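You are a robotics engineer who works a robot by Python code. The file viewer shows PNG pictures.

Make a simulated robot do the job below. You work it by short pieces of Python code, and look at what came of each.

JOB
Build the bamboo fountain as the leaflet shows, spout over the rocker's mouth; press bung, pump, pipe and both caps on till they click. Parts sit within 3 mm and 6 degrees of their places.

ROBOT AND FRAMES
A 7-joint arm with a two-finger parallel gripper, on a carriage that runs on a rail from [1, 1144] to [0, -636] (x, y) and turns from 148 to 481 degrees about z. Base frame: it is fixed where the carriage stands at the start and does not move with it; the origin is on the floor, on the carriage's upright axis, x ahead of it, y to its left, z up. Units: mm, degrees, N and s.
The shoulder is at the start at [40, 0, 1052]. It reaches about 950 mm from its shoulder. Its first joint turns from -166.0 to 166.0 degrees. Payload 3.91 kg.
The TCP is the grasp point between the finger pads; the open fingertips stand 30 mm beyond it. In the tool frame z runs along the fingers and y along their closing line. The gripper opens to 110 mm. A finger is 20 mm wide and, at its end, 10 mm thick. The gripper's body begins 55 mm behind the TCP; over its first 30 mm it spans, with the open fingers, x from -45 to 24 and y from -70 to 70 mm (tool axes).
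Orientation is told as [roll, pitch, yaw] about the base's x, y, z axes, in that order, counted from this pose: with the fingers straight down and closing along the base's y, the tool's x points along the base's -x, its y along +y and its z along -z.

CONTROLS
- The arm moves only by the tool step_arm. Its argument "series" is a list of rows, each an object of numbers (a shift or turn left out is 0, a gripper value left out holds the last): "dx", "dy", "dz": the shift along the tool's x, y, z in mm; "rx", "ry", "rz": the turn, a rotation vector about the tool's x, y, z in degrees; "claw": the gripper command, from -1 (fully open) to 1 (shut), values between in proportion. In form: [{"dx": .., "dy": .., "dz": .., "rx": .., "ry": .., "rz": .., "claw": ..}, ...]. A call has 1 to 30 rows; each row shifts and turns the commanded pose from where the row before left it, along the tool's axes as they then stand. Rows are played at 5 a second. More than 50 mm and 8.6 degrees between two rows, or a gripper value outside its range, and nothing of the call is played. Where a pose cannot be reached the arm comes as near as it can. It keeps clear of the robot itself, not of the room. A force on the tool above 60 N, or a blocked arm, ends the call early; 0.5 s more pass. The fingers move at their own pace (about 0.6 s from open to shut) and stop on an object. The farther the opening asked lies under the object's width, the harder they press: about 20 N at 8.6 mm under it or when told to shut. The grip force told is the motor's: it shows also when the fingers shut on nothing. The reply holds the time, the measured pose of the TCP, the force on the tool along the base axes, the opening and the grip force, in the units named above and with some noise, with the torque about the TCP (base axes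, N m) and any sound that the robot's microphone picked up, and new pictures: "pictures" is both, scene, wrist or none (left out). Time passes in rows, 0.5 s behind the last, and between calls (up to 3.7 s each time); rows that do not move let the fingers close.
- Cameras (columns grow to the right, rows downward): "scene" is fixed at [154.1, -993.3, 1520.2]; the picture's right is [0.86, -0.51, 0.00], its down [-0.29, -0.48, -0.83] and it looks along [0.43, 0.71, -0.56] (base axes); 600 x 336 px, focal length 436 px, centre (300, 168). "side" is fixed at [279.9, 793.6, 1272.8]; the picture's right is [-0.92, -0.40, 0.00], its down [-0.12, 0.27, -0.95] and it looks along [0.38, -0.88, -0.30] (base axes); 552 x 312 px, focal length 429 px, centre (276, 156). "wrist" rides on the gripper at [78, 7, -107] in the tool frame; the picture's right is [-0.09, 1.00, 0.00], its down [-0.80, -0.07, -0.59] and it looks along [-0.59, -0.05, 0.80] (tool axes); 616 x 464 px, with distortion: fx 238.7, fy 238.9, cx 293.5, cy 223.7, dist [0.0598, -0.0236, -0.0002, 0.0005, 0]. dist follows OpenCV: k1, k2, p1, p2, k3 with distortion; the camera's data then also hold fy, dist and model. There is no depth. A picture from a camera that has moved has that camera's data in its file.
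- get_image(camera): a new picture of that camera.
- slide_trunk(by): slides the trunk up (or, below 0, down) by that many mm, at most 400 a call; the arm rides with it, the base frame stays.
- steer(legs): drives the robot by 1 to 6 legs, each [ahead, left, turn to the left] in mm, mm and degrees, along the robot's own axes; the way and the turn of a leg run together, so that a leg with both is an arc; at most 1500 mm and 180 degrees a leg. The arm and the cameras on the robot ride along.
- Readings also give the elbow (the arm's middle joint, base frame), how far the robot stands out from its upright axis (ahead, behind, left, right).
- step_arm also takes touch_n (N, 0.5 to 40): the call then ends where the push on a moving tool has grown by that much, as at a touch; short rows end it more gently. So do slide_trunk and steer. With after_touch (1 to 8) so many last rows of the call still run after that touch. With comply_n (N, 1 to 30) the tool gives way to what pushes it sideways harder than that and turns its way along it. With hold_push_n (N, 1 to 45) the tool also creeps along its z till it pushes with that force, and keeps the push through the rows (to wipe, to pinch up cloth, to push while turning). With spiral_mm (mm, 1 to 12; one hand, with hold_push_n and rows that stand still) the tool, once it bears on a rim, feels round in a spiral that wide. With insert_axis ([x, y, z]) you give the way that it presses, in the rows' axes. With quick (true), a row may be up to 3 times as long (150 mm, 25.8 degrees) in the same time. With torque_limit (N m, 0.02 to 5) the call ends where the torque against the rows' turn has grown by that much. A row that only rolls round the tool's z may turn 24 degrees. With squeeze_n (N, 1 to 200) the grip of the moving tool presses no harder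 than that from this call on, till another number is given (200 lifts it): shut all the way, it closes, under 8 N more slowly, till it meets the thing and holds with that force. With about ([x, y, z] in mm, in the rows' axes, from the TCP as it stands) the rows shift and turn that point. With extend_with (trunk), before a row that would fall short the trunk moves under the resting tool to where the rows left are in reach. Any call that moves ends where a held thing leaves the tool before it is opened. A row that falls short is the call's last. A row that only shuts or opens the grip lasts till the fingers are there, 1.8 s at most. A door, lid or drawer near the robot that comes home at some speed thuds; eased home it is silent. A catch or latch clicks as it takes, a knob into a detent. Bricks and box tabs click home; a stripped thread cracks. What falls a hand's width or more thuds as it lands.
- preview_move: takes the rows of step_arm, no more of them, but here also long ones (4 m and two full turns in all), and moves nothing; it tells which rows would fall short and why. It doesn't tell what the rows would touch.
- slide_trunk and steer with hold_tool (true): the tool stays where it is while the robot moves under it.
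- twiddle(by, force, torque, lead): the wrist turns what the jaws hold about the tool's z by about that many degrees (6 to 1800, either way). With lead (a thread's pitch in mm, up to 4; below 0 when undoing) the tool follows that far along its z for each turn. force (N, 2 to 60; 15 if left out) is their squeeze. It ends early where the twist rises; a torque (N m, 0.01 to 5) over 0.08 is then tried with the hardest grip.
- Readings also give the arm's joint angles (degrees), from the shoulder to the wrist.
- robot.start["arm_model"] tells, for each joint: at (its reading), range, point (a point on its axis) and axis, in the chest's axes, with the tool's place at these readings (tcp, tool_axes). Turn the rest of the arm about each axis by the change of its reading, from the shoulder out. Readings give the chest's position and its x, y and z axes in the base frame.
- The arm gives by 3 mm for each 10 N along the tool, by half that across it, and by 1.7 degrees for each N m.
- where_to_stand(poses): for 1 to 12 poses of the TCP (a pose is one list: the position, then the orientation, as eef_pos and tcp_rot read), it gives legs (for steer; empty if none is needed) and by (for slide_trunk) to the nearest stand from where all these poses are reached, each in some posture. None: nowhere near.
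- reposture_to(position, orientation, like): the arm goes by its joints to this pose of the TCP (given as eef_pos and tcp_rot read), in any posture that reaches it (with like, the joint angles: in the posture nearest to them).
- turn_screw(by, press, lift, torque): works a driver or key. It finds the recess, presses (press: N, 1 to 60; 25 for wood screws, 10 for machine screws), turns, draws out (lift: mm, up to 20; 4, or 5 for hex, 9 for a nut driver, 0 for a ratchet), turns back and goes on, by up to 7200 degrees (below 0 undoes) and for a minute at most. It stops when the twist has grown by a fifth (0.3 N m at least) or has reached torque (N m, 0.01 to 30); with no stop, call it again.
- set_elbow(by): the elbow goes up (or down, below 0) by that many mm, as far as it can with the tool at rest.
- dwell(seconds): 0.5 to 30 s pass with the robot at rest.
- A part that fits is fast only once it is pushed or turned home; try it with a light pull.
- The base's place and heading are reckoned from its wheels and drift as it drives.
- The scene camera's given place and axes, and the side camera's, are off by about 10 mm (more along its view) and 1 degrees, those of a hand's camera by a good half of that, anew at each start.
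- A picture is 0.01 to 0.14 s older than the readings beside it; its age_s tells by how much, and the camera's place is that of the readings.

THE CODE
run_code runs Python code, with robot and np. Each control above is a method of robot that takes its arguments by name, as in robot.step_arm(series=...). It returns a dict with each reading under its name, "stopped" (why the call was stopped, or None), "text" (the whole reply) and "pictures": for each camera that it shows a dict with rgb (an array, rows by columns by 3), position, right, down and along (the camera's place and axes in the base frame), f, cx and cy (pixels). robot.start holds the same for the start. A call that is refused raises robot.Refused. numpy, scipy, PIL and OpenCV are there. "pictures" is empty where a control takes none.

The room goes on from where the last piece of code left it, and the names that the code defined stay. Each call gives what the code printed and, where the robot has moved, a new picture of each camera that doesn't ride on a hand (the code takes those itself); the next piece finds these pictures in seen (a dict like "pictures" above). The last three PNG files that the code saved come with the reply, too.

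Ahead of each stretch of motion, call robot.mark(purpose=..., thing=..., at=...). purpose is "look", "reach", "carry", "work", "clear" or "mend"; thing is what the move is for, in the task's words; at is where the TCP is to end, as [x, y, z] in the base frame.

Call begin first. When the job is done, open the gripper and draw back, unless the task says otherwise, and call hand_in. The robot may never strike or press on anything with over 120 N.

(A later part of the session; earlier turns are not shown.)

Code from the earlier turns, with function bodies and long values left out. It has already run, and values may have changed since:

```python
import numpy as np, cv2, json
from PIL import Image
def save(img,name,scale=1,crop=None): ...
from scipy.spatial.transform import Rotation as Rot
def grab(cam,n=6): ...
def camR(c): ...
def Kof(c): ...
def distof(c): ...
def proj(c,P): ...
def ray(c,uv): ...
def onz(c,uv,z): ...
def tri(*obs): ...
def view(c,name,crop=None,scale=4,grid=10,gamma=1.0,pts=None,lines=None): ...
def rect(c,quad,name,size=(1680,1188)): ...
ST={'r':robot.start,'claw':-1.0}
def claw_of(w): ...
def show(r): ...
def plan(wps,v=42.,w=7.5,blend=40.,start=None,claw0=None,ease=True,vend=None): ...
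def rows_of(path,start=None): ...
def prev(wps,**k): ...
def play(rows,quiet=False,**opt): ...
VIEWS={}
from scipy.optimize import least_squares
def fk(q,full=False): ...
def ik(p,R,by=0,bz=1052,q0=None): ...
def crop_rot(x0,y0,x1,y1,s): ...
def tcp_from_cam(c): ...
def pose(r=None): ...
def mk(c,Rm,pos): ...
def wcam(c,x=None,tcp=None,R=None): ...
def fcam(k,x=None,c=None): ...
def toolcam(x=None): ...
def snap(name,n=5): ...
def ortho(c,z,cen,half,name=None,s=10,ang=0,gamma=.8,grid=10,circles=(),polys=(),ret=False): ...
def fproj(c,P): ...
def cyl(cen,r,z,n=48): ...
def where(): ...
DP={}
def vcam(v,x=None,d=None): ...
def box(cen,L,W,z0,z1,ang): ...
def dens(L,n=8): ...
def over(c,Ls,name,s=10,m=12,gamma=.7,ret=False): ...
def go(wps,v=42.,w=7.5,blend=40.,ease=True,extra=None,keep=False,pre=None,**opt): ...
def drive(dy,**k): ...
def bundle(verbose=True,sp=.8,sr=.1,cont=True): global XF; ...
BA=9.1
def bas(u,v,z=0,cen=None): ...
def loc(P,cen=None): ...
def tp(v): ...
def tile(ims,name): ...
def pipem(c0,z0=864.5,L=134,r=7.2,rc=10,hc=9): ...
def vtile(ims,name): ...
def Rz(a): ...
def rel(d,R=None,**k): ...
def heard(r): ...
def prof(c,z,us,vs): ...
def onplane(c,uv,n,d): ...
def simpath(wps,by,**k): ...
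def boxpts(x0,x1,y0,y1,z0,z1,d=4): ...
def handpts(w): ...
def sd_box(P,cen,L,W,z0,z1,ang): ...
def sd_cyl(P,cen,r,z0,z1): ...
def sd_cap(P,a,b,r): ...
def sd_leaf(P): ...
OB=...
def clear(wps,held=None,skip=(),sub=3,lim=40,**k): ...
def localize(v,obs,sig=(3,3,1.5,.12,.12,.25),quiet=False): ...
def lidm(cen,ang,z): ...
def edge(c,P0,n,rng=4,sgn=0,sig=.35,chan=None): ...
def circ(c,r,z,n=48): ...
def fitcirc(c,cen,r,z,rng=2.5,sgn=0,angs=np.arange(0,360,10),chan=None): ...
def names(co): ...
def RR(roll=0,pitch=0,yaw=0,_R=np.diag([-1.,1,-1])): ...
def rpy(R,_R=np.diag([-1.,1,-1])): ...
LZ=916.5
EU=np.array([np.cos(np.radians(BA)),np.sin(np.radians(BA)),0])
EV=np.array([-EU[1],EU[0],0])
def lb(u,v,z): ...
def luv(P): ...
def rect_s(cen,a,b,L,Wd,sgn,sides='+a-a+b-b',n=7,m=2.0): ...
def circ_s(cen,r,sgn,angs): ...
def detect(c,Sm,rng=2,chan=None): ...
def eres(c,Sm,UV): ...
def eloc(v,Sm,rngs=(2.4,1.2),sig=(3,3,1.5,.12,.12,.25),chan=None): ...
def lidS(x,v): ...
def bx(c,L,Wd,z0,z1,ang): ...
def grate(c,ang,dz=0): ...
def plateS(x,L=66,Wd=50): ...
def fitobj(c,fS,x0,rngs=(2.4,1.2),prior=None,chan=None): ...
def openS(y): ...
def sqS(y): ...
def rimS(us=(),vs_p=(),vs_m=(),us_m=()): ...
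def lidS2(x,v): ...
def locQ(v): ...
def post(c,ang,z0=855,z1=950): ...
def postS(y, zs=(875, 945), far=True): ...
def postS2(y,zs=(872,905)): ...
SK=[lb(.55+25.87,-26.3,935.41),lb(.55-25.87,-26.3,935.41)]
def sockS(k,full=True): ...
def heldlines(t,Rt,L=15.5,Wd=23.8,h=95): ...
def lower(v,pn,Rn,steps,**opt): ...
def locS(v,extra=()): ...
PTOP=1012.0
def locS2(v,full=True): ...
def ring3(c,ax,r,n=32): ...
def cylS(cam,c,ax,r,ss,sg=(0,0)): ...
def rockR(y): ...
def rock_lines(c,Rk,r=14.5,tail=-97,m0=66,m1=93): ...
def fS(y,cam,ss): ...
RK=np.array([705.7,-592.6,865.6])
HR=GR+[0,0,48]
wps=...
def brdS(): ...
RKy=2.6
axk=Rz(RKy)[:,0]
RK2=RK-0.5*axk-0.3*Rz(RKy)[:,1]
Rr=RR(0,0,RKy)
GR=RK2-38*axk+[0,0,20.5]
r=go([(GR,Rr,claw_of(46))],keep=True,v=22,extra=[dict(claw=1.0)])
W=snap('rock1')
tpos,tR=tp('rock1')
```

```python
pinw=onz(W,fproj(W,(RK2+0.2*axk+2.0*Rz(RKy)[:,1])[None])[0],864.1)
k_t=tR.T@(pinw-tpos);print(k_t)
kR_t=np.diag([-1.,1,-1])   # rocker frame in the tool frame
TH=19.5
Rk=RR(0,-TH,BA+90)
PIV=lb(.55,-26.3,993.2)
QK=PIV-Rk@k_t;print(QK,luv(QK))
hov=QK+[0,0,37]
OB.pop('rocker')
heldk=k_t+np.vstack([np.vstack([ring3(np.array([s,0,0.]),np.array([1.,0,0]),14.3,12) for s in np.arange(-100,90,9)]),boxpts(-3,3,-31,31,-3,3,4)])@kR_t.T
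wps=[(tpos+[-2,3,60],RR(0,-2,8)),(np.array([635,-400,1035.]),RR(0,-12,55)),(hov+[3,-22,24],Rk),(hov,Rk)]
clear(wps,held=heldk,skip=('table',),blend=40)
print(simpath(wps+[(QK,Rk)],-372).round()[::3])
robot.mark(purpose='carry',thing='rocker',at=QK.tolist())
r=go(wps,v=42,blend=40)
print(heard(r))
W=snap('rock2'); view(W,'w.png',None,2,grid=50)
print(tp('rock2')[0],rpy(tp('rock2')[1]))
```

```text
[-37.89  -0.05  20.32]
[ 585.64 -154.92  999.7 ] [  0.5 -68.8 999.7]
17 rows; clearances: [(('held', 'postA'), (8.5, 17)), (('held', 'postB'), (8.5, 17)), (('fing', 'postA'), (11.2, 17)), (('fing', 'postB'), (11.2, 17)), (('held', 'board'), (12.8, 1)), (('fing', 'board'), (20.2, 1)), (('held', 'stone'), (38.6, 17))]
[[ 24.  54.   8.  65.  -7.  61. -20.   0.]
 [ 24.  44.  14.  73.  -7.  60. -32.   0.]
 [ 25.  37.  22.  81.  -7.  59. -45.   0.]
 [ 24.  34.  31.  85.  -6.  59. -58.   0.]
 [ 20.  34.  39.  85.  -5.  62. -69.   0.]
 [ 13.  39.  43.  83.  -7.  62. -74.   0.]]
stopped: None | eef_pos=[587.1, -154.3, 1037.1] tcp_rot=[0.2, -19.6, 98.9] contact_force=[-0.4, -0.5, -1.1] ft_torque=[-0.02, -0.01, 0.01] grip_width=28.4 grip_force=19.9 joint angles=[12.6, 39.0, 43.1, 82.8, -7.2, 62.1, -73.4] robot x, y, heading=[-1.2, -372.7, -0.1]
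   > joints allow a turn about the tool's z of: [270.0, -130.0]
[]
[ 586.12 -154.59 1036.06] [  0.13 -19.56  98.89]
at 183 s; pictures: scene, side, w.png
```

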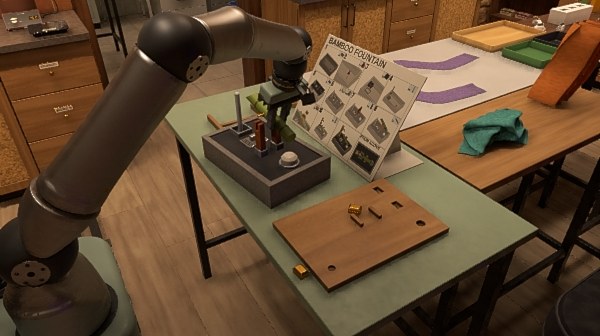

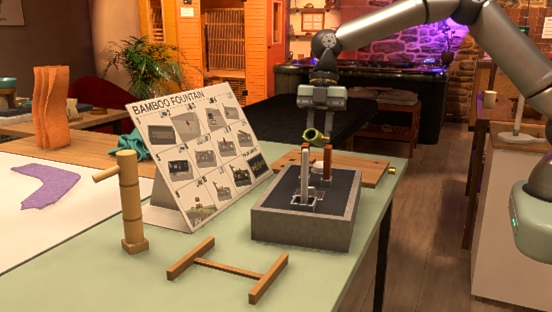

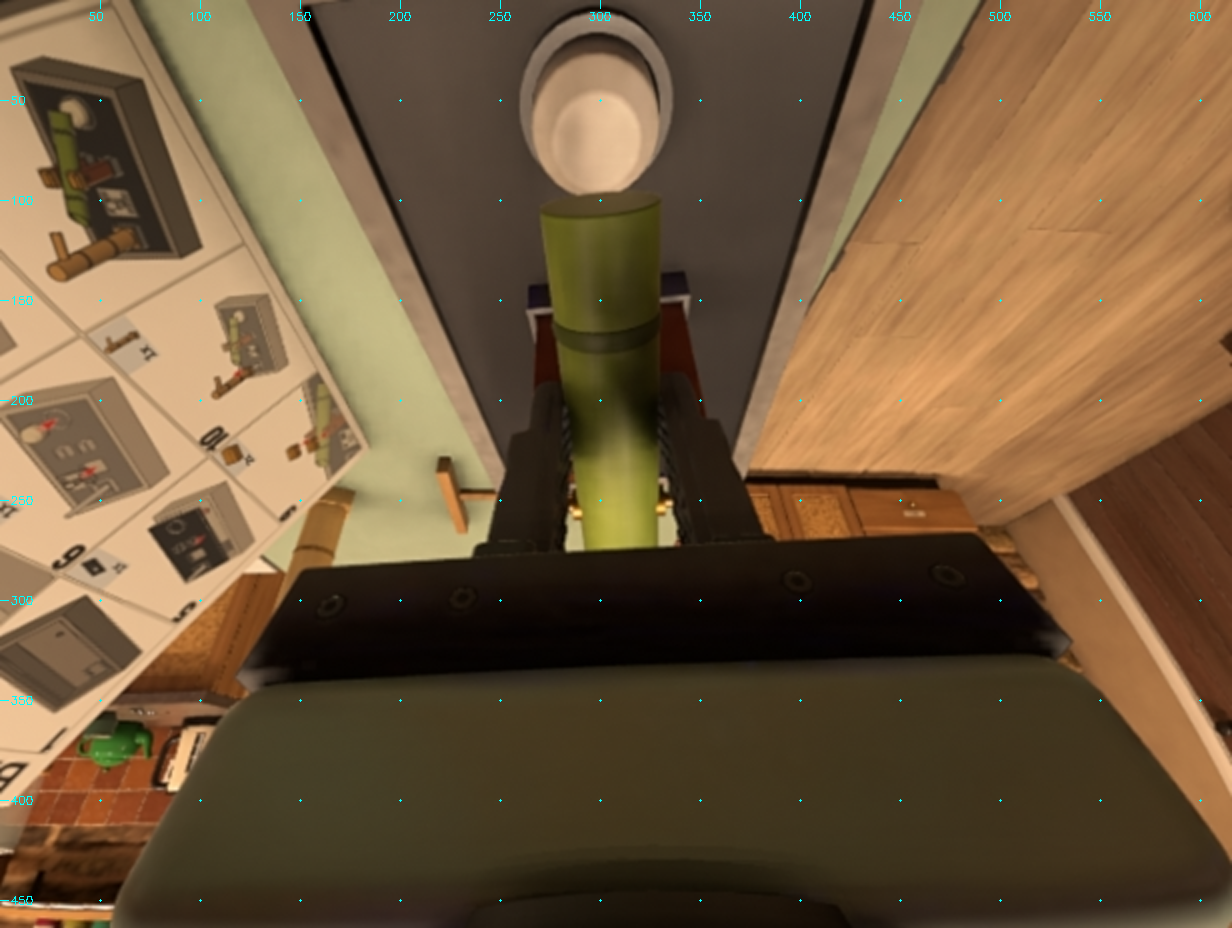

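```python
def locR(v):
    Sm=rimS((),np.arange(-130,100,12),np.arange(-130,100,12))+circ_s(lb(.52,-110.83,924.51),25.98,-1,np.r_[170:250:12,290:380:12])
    for k,sg in ((0,1),(1,-1)):
        Sm+=[(SK[k]-EV*15.2+EU*sg*t,-EV,-1) for t in (3,5,7,9)]
    return eloc(v,Sm)
W=locR('rock2');tpos,tR=tp('rock2')
pin=tpos+tR@k_t;Rk_=tR@kR_t
print('pin',luv(pin),Rot.from_matrix(Rz(-BA-90)@Rk_).as_euler('xyz',degrees=True))
Lp=bx(SK[0],15.6,23.8,935.4,PTOP,BA)+bx(SK[1],15.6,23.8,935.4,PTOP,BA)
Lr=rock_lines(pin,Rk_,14.2,-99.7,62,89)
view(W,'a.png',(245,85,365,280),6,lines=[fproj(W,l) for l in Lp+Lr+bx(SK[0],22.56,30.4,935.4,935.4,BA)[:1]+bx(SK[1],22.56,30.4,935.4,935.4,BA)[:1]],gamma=.7)
S=fcam('S',c=grab('scene',12));D=fcam('D',c=grab('side',12))
over(S,Lp+Lr,'b.png',s=16,m=5,gamma=.6);over(D,Lp+Lr,'c.png',s=18,m=5,gamma=.7)
```

```text
rock2 offset [ 1.48 -0.15  0.16  0.11  0.45  0.11] sd [0.3  0.17 0.12 0.09 0.13 0.04] n 62 rms px 0.14
pin [   2.49  -26.4  1029.9 ] [  0.59 -19.74  -0.25]
at 183 s; pictures: a.png, b.png, c.png
```

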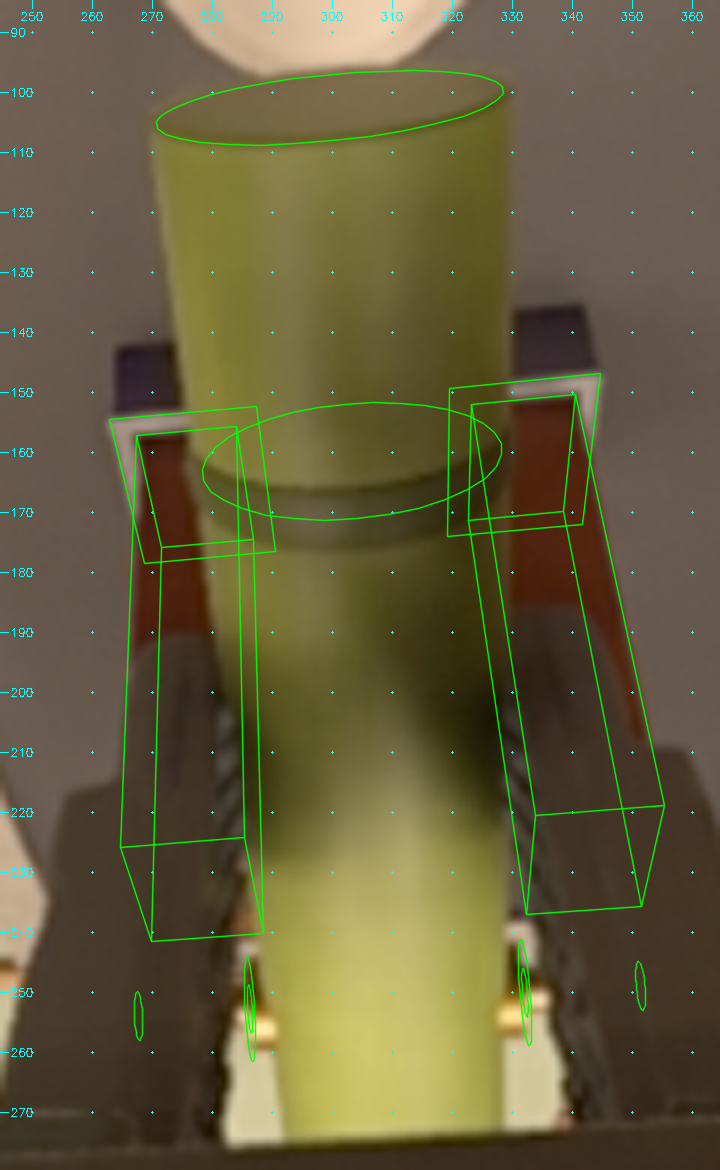

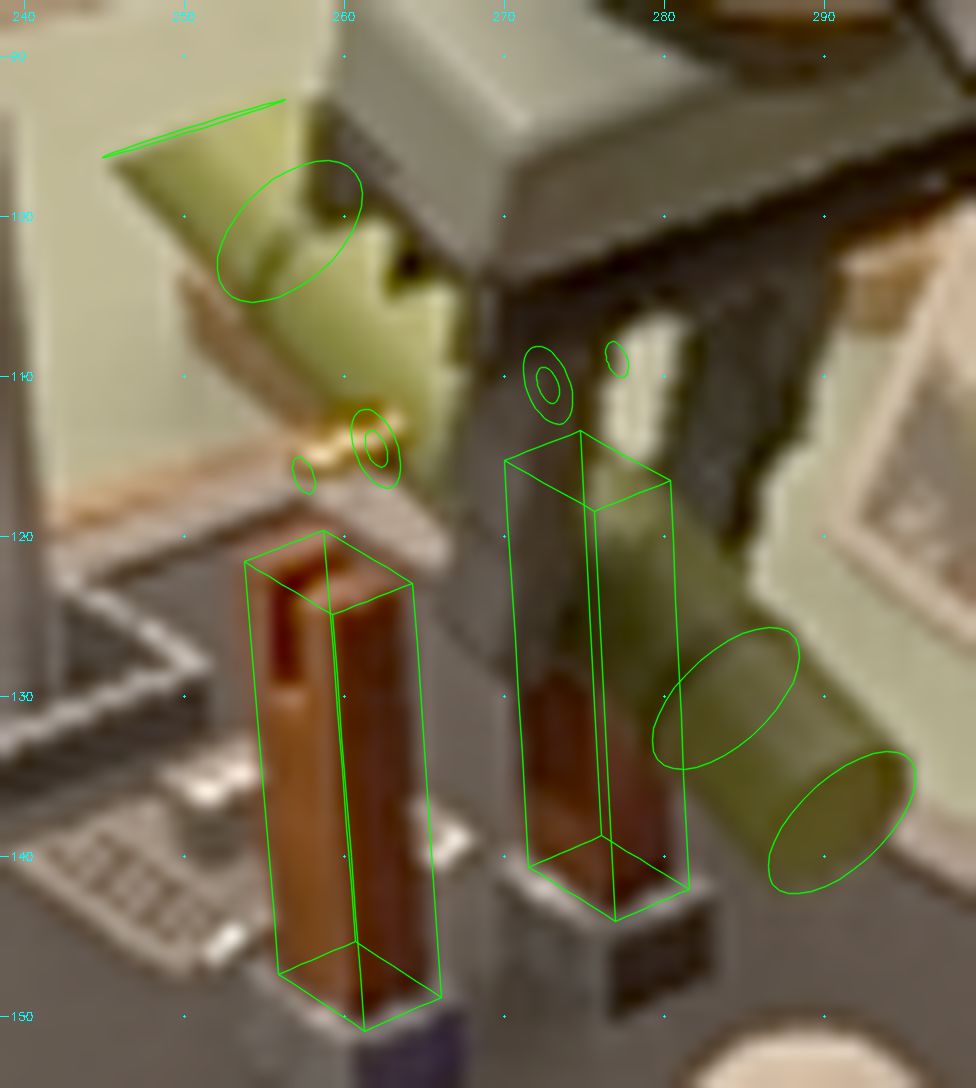

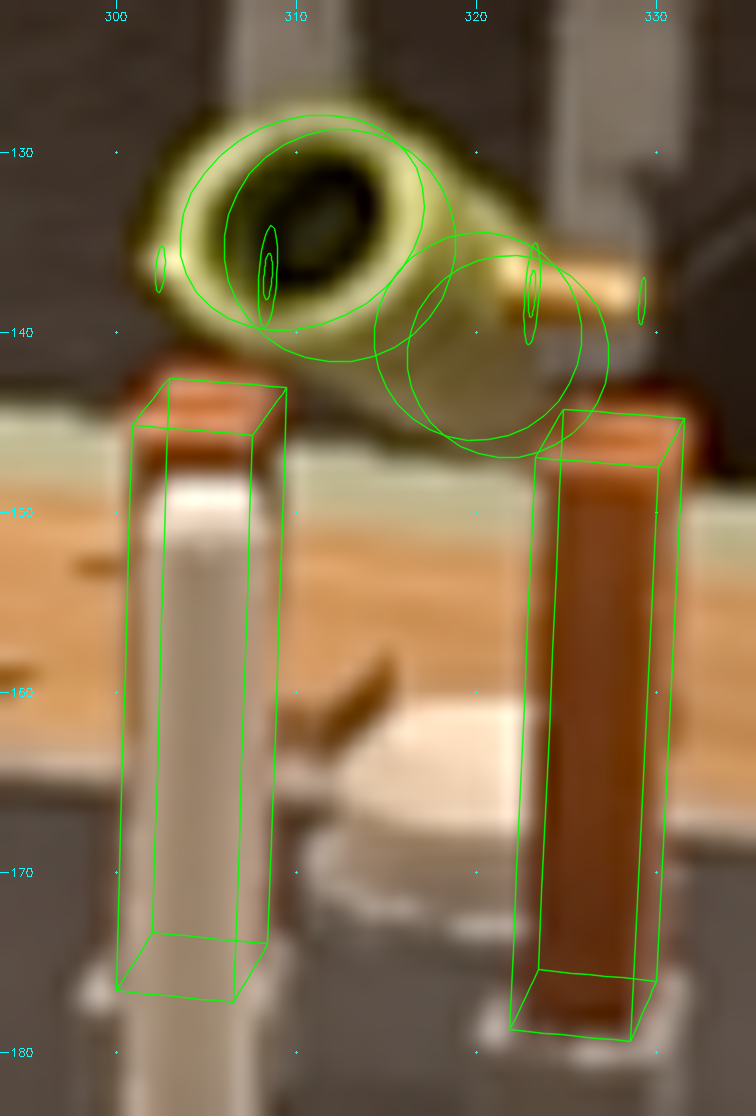

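```python
Rk=RR(0,-19.7,BA+90)@Rot.from_euler('x',0.15,degrees=True).as_matrix()
print(Rot.from_matrix(Rz(-BA-90)@Rk@kR_t).as_euler('xyz',degrees=True))
r=lower('rock2',lb(0.8,-26.3,1024.5)-Rk@k_t,Rk,[4,3,2,2,2,2,3,3,3,3]+[1.3]*7,touch_n=3.8)
print(heard(r))
W=snap('rock3');W=locR('rock3');tpos,tR=tp('rock3')
pin=tpos+tR@k_t;Rk_=tR@kR_t
print('pin',luv(pin),Rot.from_matrix(Rz(-BA-90)@Rk_).as_euler('xyz',degrees=True),'tail edge',luv(pin+Rk_@[-99.7,0,-14.3]))
Lr=rock_lines(pin,Rk_,14.2,-99.7,62,89)
view(W,'a.png',(230,20,380,280),5,lines=[fproj(W,l) for l in Lp+Lr],gamma=.7)
S=fcam('S',c=grab('scene',12));D=fcam('D',c=grab('side',12))
view(S,'b.png',(235,95,305,170),14,gamma=.6);view(D,'c.png',(290,125,345,190),16,gamma=.7)
```

```text
[ -0.15 -19.7    0.  ]
stopped: stopped in row 17: the force on the tool changed by as much as was asked; the commanded pose now lies on the row's line, as far along as the tool got | eef_pos=[584.4, -154.7, 1001.8] tcp_rot=[-0.7, -19.5, 99.3] contact_force=[-0.4, -0.8, -0.3] ft_torque=[0.0, 0.02, -0.01] grip_width=28.4 grip_force=20.5 joint angles=[12.6, 40.4, 42.1, 86.5, -8.2, 56.4, -73.9] robot x, y, heading=[-1.2, -372.7, -0.1]
   > joints allow a turn about the tool's z of: [280.0, -130.0]
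   > stopped in row 17: the force on the tool changed by as much as was asked; the commanded pose now lies on the row's line, as far along as the tool got
[]
rock3 offset [ 1.39  0.2  -0.25  0.1   0.47  0.02] sd [0.18 0.1  0.09 0.07 0.1  0.04] n 63 rms px 0.16
pin [  0.72 -26.66 993.88] [ -0.31 -19.7   -0.  ] tail edge [   0.79 -115.7   946.81]
at 187 s; pictures: scene, side, a.png, b.png, c.png
```

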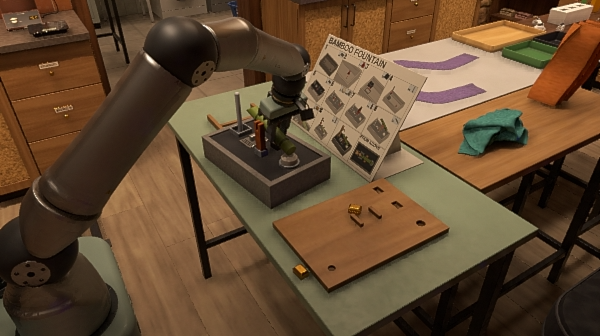

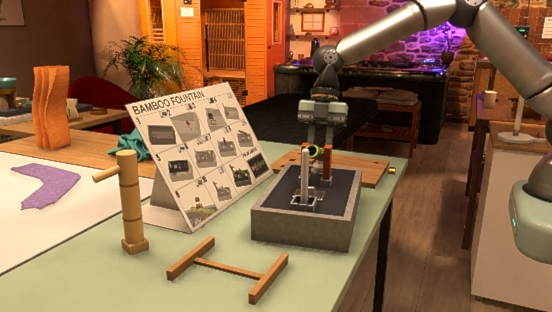

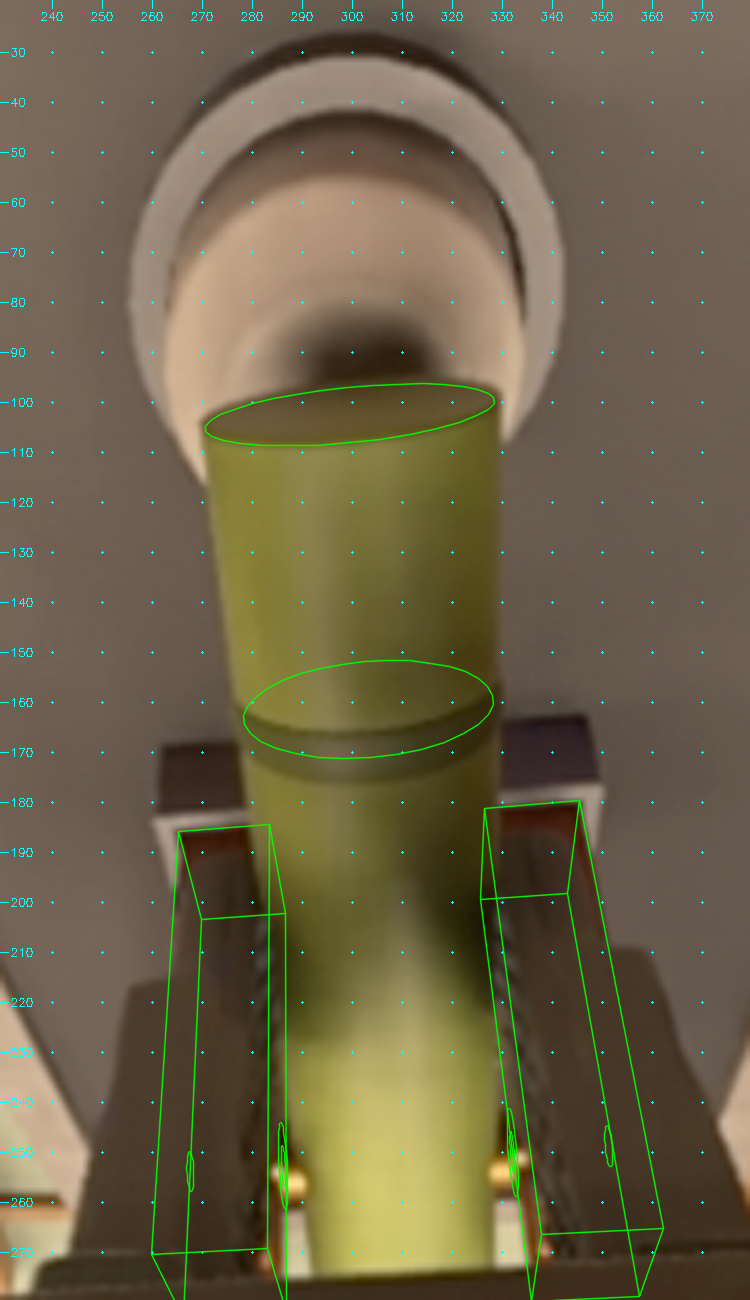

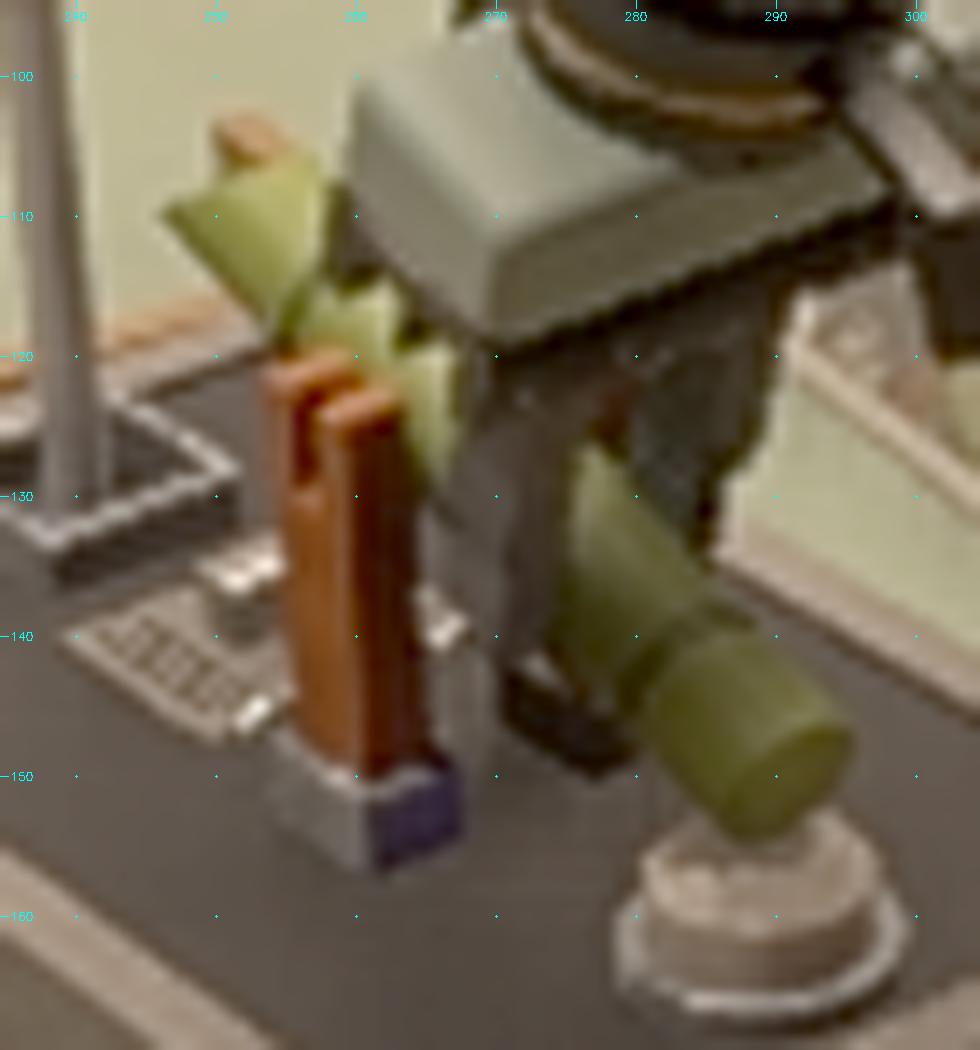

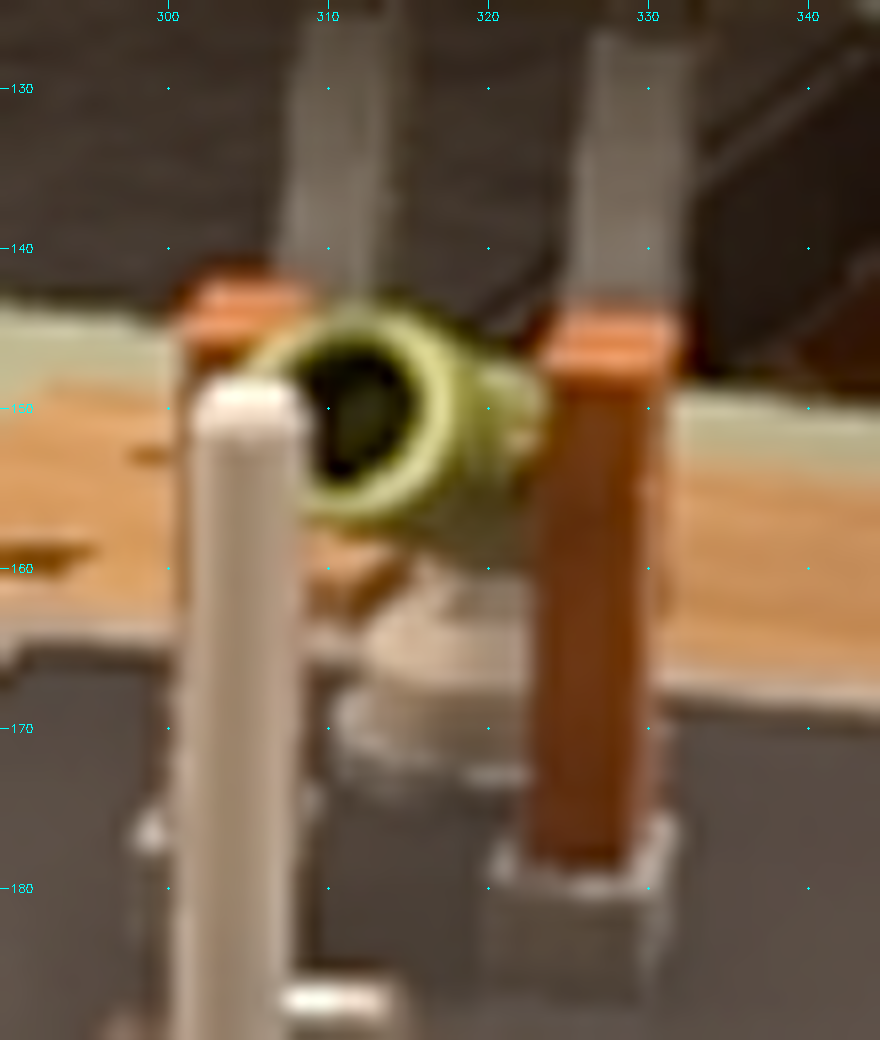

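```python
def crop(c,P,half,s,gamma=.75,lines=None):
    U=fproj(c,np.array(P,float)[None])[0];view(c,'t.png',(U[0]-half,U[1]-half,U[0]+half,U[1]+half),s,gamma=gamma,lines=None if lines is None else [fproj(c,l) for l in lines]);im=np.array(Image.open('t.png'));out=np.zeros((2*half*s+s,2*half*s+s,3),np.uint8);out[:im.shape[0],:im.shape[1]]=im[:out.shape[0],:out.shape[1]];return cv2.resize(out,(620,620))
def mosaic(ims,name,n=2):
    while len(ims)%n: ims.append(np.zeros_like(ims[0]))
    Image.fromarray(np.vstack([np.hstack(ims[i:i+n]) for i in range(0,len(ims),n)])).save(name)
CB=np.array([655,-388,873.]);CA=np.array([458,-468,860.])
mosaic([crop(vcam('stone1'),CB,55,6),crop(vcam('grate1'),CB,44,7),crop(vcam('rock0'),CB,44,7),crop(S,CB,13,24)],'a.png')
for v in VIEWS:
    c_=vcam(v);uv=fproj(c_,CA[None])[0];dist=np.linalg.norm(np.array(c_['position'])-CA)
    if 0<uv[0]<616 and 0<uv[1]<275 and (CA-c_['position'])@np.array(c_['along'])>0: print(v,uv.round(),dist.round(),np.round(c_['position']))
```

```text
W0 [286. 255.] 586.0 [  58. -413. 1285.]
A [214.  66.] 356.0 [ 448. -371. 1202.]
bung0 [109. 184.] 254.0 [ 378. -308. 1041.]
bung1 [ 77. 208.] 231.0 [ 379. -307. 1006.]
pump0 [412.  78.] 260.0 [ 410. -557. 1099.]
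pump1 [479.  98.] 178.0 [ 409. -557. 1006.]
stone0 [203. 208.] 335.0 [ 564. -292. 1124.]
grate1 [194. 262.] 242.0 [ 587. -392. 1051.]
at 187 s; pictures: t.png, a.png
```

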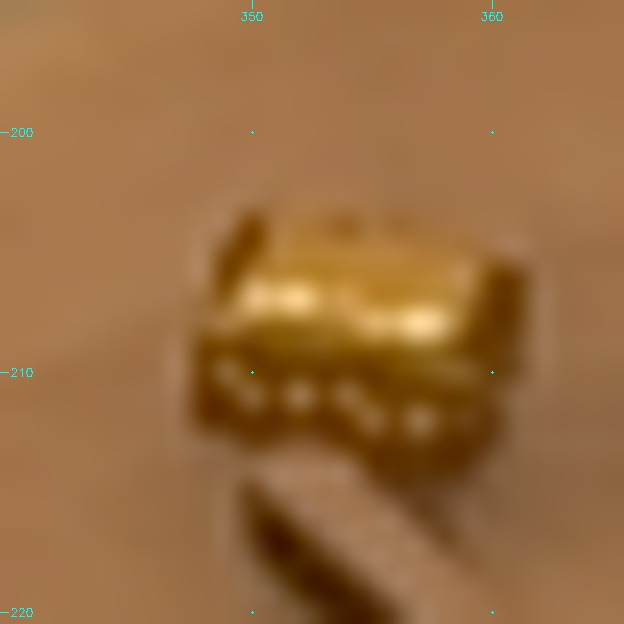

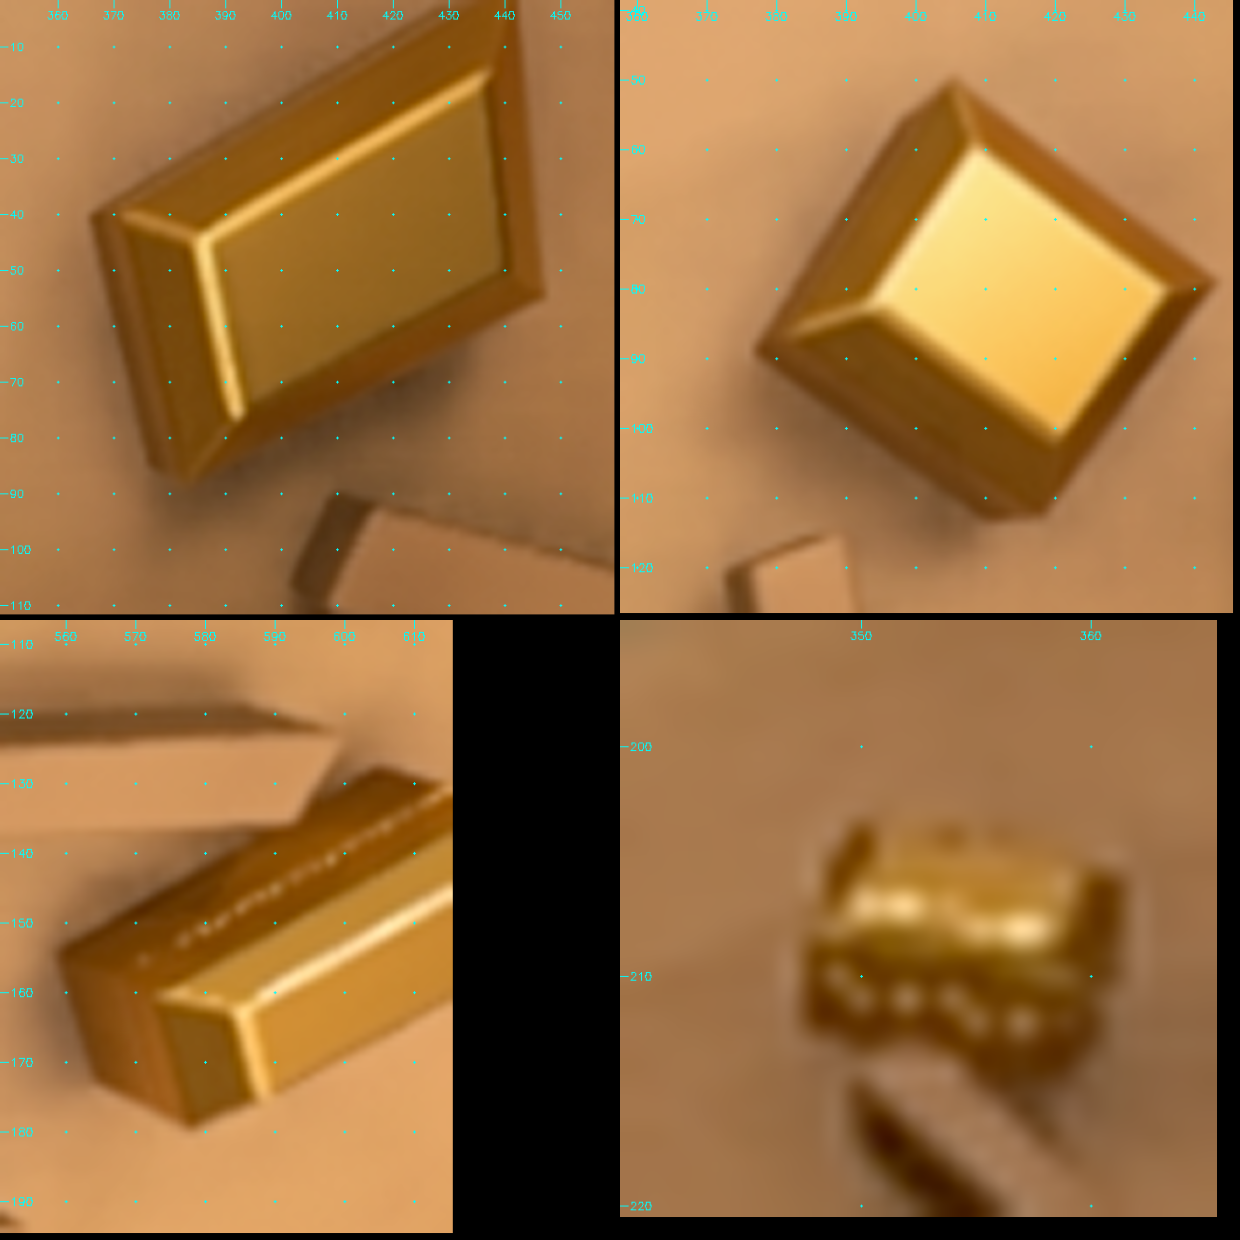

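```python
def cap_pt(x,i,j,lev,pose_=None):
    cx,cy,yaw,z0=x[:4] if pose_ is None else pose_;L,Wd,h1,h2,ins=x[4:9]
    d=ins if lev==2 else 0
    return np.array([cx,cy,z0])+Rz(yaw)@np.array([i*(L/2-d),j*(Wd/2-d),(0,h1,h2)[lev]])
obs={'stone1':[(-1,1,2,385.8,44.5),(-1,-1,2,392.5,76.3),(1,-1,2,440,50),(1,1,2,436.5,15.5),(-1,1,1,371,40),(-1,-1,1,383.5,88),(1,-1,1,447,54.7),(-1,1,0,365.8,40),(-1,-1,0,376.5,85)],
'grate1':[(-1,1,2,408.7,59.5),(1,1,2,436,80.2),(1,-1,2,420.2,101.5),(-1,-1,2,394,82.3),(-1,1,1,405.6,49.5),(1,1,1,443,79),(1,-1,1,418.7,112.5),(-1,-1,1,381.5,86.7),(-1,-1,0,376.7,88.8),(-1,1,0,398,55.5),(1,-1,0,411,113.5)],
'rock0':[(1,-1,0,558.3,154.5),(1,1,0,564.3,172.7),(-1,-1,0,605.3,127.3),(1,-1,1,572.5,160.3),(1,1,1,578,179.5),(1,-1,2,585,162.3),(1,1,2,588.3,175.5)]}
def f(y):
    out=[]
    for n_,(v,o) in enumerate(obs.items()):
        dd=np.r_[y[9+3*n_:12+3*n_],0,0,0];c_=vcam(v,None,DP.get(v,np.zeros(6))+dd)
        out+=[((fproj(c_,np.array([cap_pt(y,i,j,l) for i,j,l,_,_ in o]))-np.array([q[3:] for q in o]))/.5).ravel(),dd[:3]/(1.5 if v=='grate1' else .6)]
    return np.concatenate(out+[[(y[3]-864.8)/.05]])
s=least_squares(f,np.r_[655,-388,-45,864.8,30,22,10,16,4,np.zeros(9)],loss='soft_l1');CX=s.x[:9];print(s.x,np.std(s.fun))
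def cap_lines(x,pose_=None):
    C=[(1,1),(-1,1),(-1,-1),(1,-1),(1,1)]
    return [np.array([cap_pt(x,i,j,l,pose_) for i,j in C]) for l in (0,1,2)]+[np.array([cap_pt(x,i,j,l,pose_) for l in (0,1,2)]) for i,j in C[:4]]
PA=[458,-468,92,851.6]
mosaic([crop(vcam('pump1'),CA,50,6,lines=cap_lines(CX,PA)),crop(vcam('pump0'),CA,31,10,lines=cap_lines(CX,PA)),crop(vcam('stone0'),CA,22,14,lines=cap_lines(CX,PA)),crop(S,CA,13,24,lines=cap_lines(CX,PA))],'a.png')
ortho(vcam('grate1'),872,CX[:2],(45,45),'b.png',s=10,grid=10)
```

```text
[ 658.43 -387.    -49.38  864.8    29.17   21.11   11.61   15.37    4.1    -0.09   -0.04    0.01   -0.64    2.28   -0.3     0.19   -0.17   -0.1 ] 0.6238772034258866
at 187 s; pictures: t.png, a.png, b.png
```

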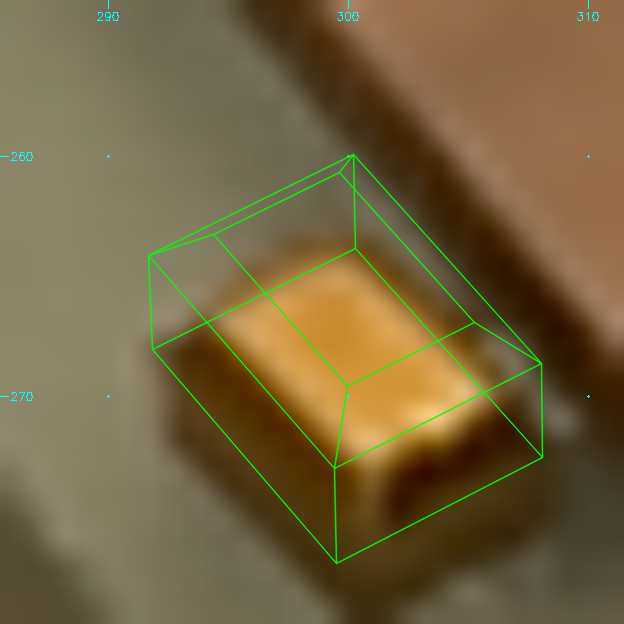

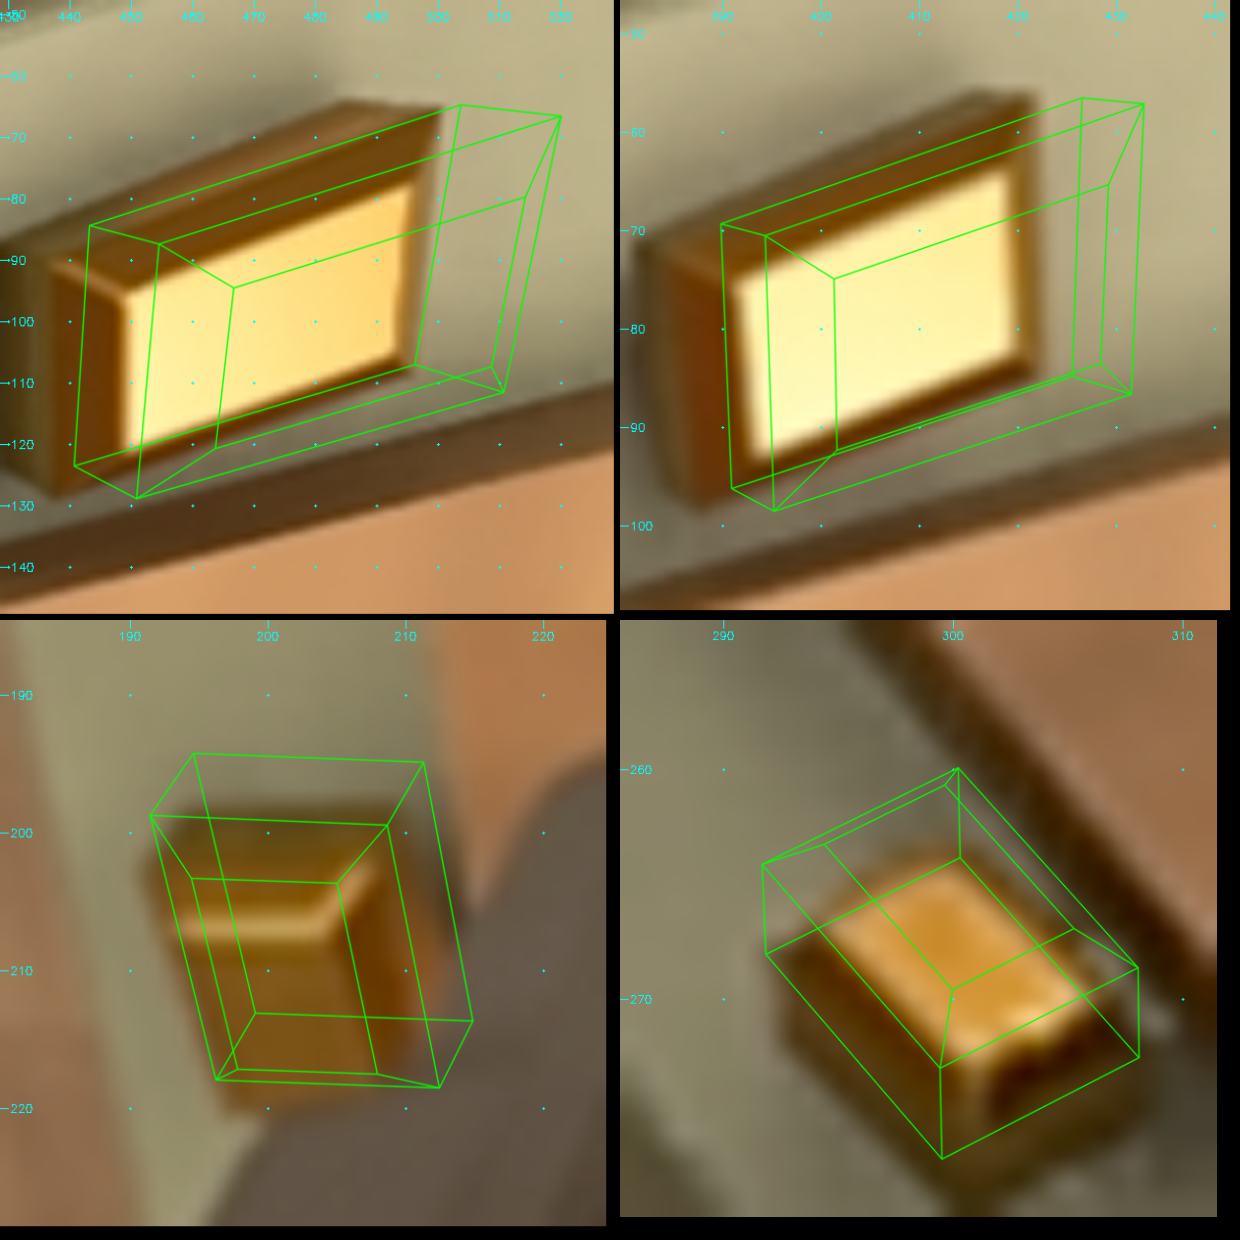

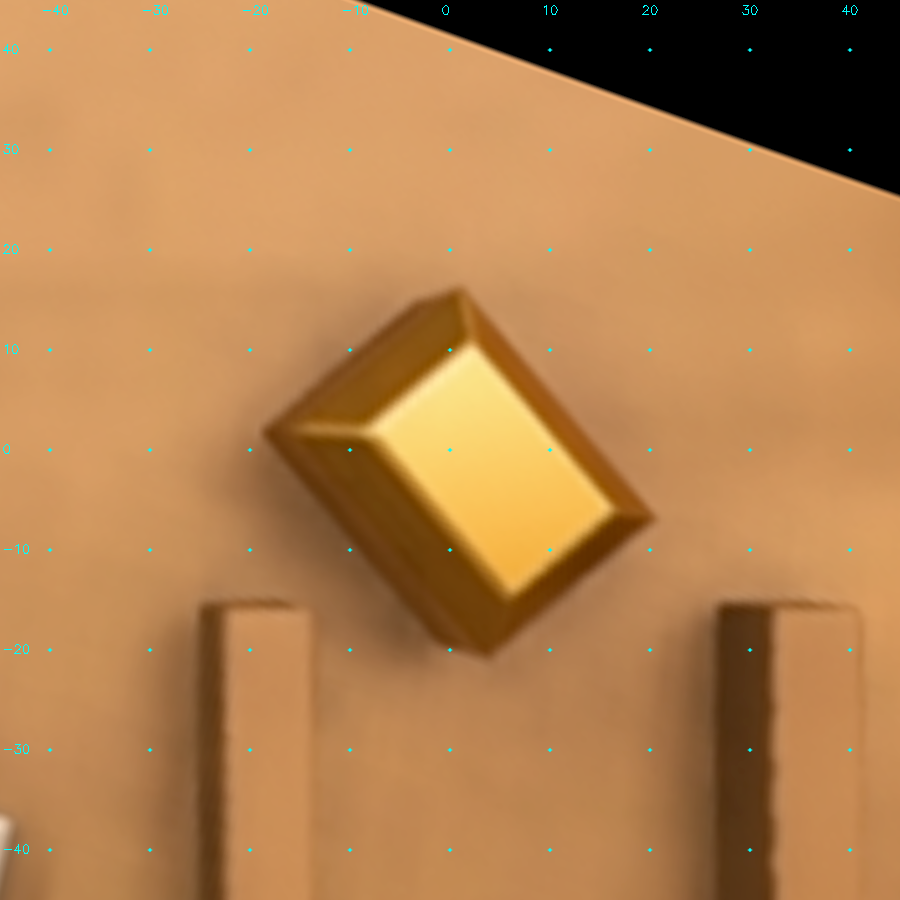

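```python
PIV=lb(.7,-26.4,993.3);Rfin=Rz(BA+90)@Rot.from_euler('y',-20.7,degrees=True).as_matrix()
OB['rocker']=lambda P:sd_cap(P,PIV-88*Rfin[:,0],PIV+76*Rfin[:,0],14.3)
OB['ribs']=lambda P:np.minimum(sd_box(P,(639.3,-420.5),8,40,864,875,0),sd_box(P,(692.8,-420.5),8,40,864,875,0))
OB['capB']=lambda P:sd_box(P,CX[:2],29.5,21.3,864.8,880.2,CX[2])
tpos,tR=pose()
yB=CX[2]+90;RB=RR(0,0,yB)
GB=np.r_[CX[:2],864.8+32.2]+2.5*RB[:,0]
HB=GB+[0,0,34]
wps=[(tpos-tR[:,2]*52,tR,claw_of(44)),(np.array([620,-275,1030.]),RR(0,-10,72),claw_of(42)),(HB+[-3,8,22],RB),(HB,RB,claw_of(40))]
clear(wps+[(GB,RB)],claw0=claw_of(44),blend=26)
robot.mark(purpose='clear',thing='rocker',at=(tpos-tR[:,2]*52).tolist())
r=play([dict(claw=claw_of(44))],quiet=True);print(heard(r))
robot.mark(purpose='reach',thing='first cap',at=GB.tolist())
r=go(wps,blend=26,v=42)
print(heard(r))
W=snap('capB0')
print(tp('capB0')[0],rpy(tp('capB0')[1]))
view(W,'a.png',(200,90,420,260),6,grid=10,lines=[fproj(W,l) for l in cap_lines(CX)])
S=fcam('S',c=grab('scene',12));D=fcam('D',c=grab('side',12))
Lr=rock_lines(PIV,Rfin,14.2,-99.7,62,89)
view(S,'b.png',(235,95,305,170),14,gamma=.6,lines=[fproj(S,l) for l in Lr[:1]+Lr[3:4]])
```

```text
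13 rows; clearances: [(('fing', 'board'), (2.2, 13)), (('fing', 'ribs'), (4.8, 13)), (('fing', 'capB'), (5.2, 12)), (('fing', 'rocker'), (6.4, 1)), (('fing', 'postB'), (13.3, 1)), (('fing', 'postA'), (13.4, 1)), (('fing', 'table'), (15.0, 13)), (('fing', 'stone'), (38.4, 1))]
[]
stopped: None | eef_pos=[658.6, -388.4, 931.7] tcp_rot=[-0.3, 0.0, 40.6] contact_force=[-0.7, -0.1, -0.6] ft_torque=[0.0, -0.04, 0.0] grip_width=39.8 grip_force=0.1 joint angles=[11.5, 45.3, 16.3, 77.8, -13.8, 58.7, -33.1] robot x, y, heading=[-1.2, -372.7, -0.1]
   > joints allow a turn about the tool's z of: [240.0, -160.0]
[]
[ 657.86 -386.76  932.14] [-0.36  0.07 40.54]
at 190 s; pictures: scene, side, a.png, b.png
```

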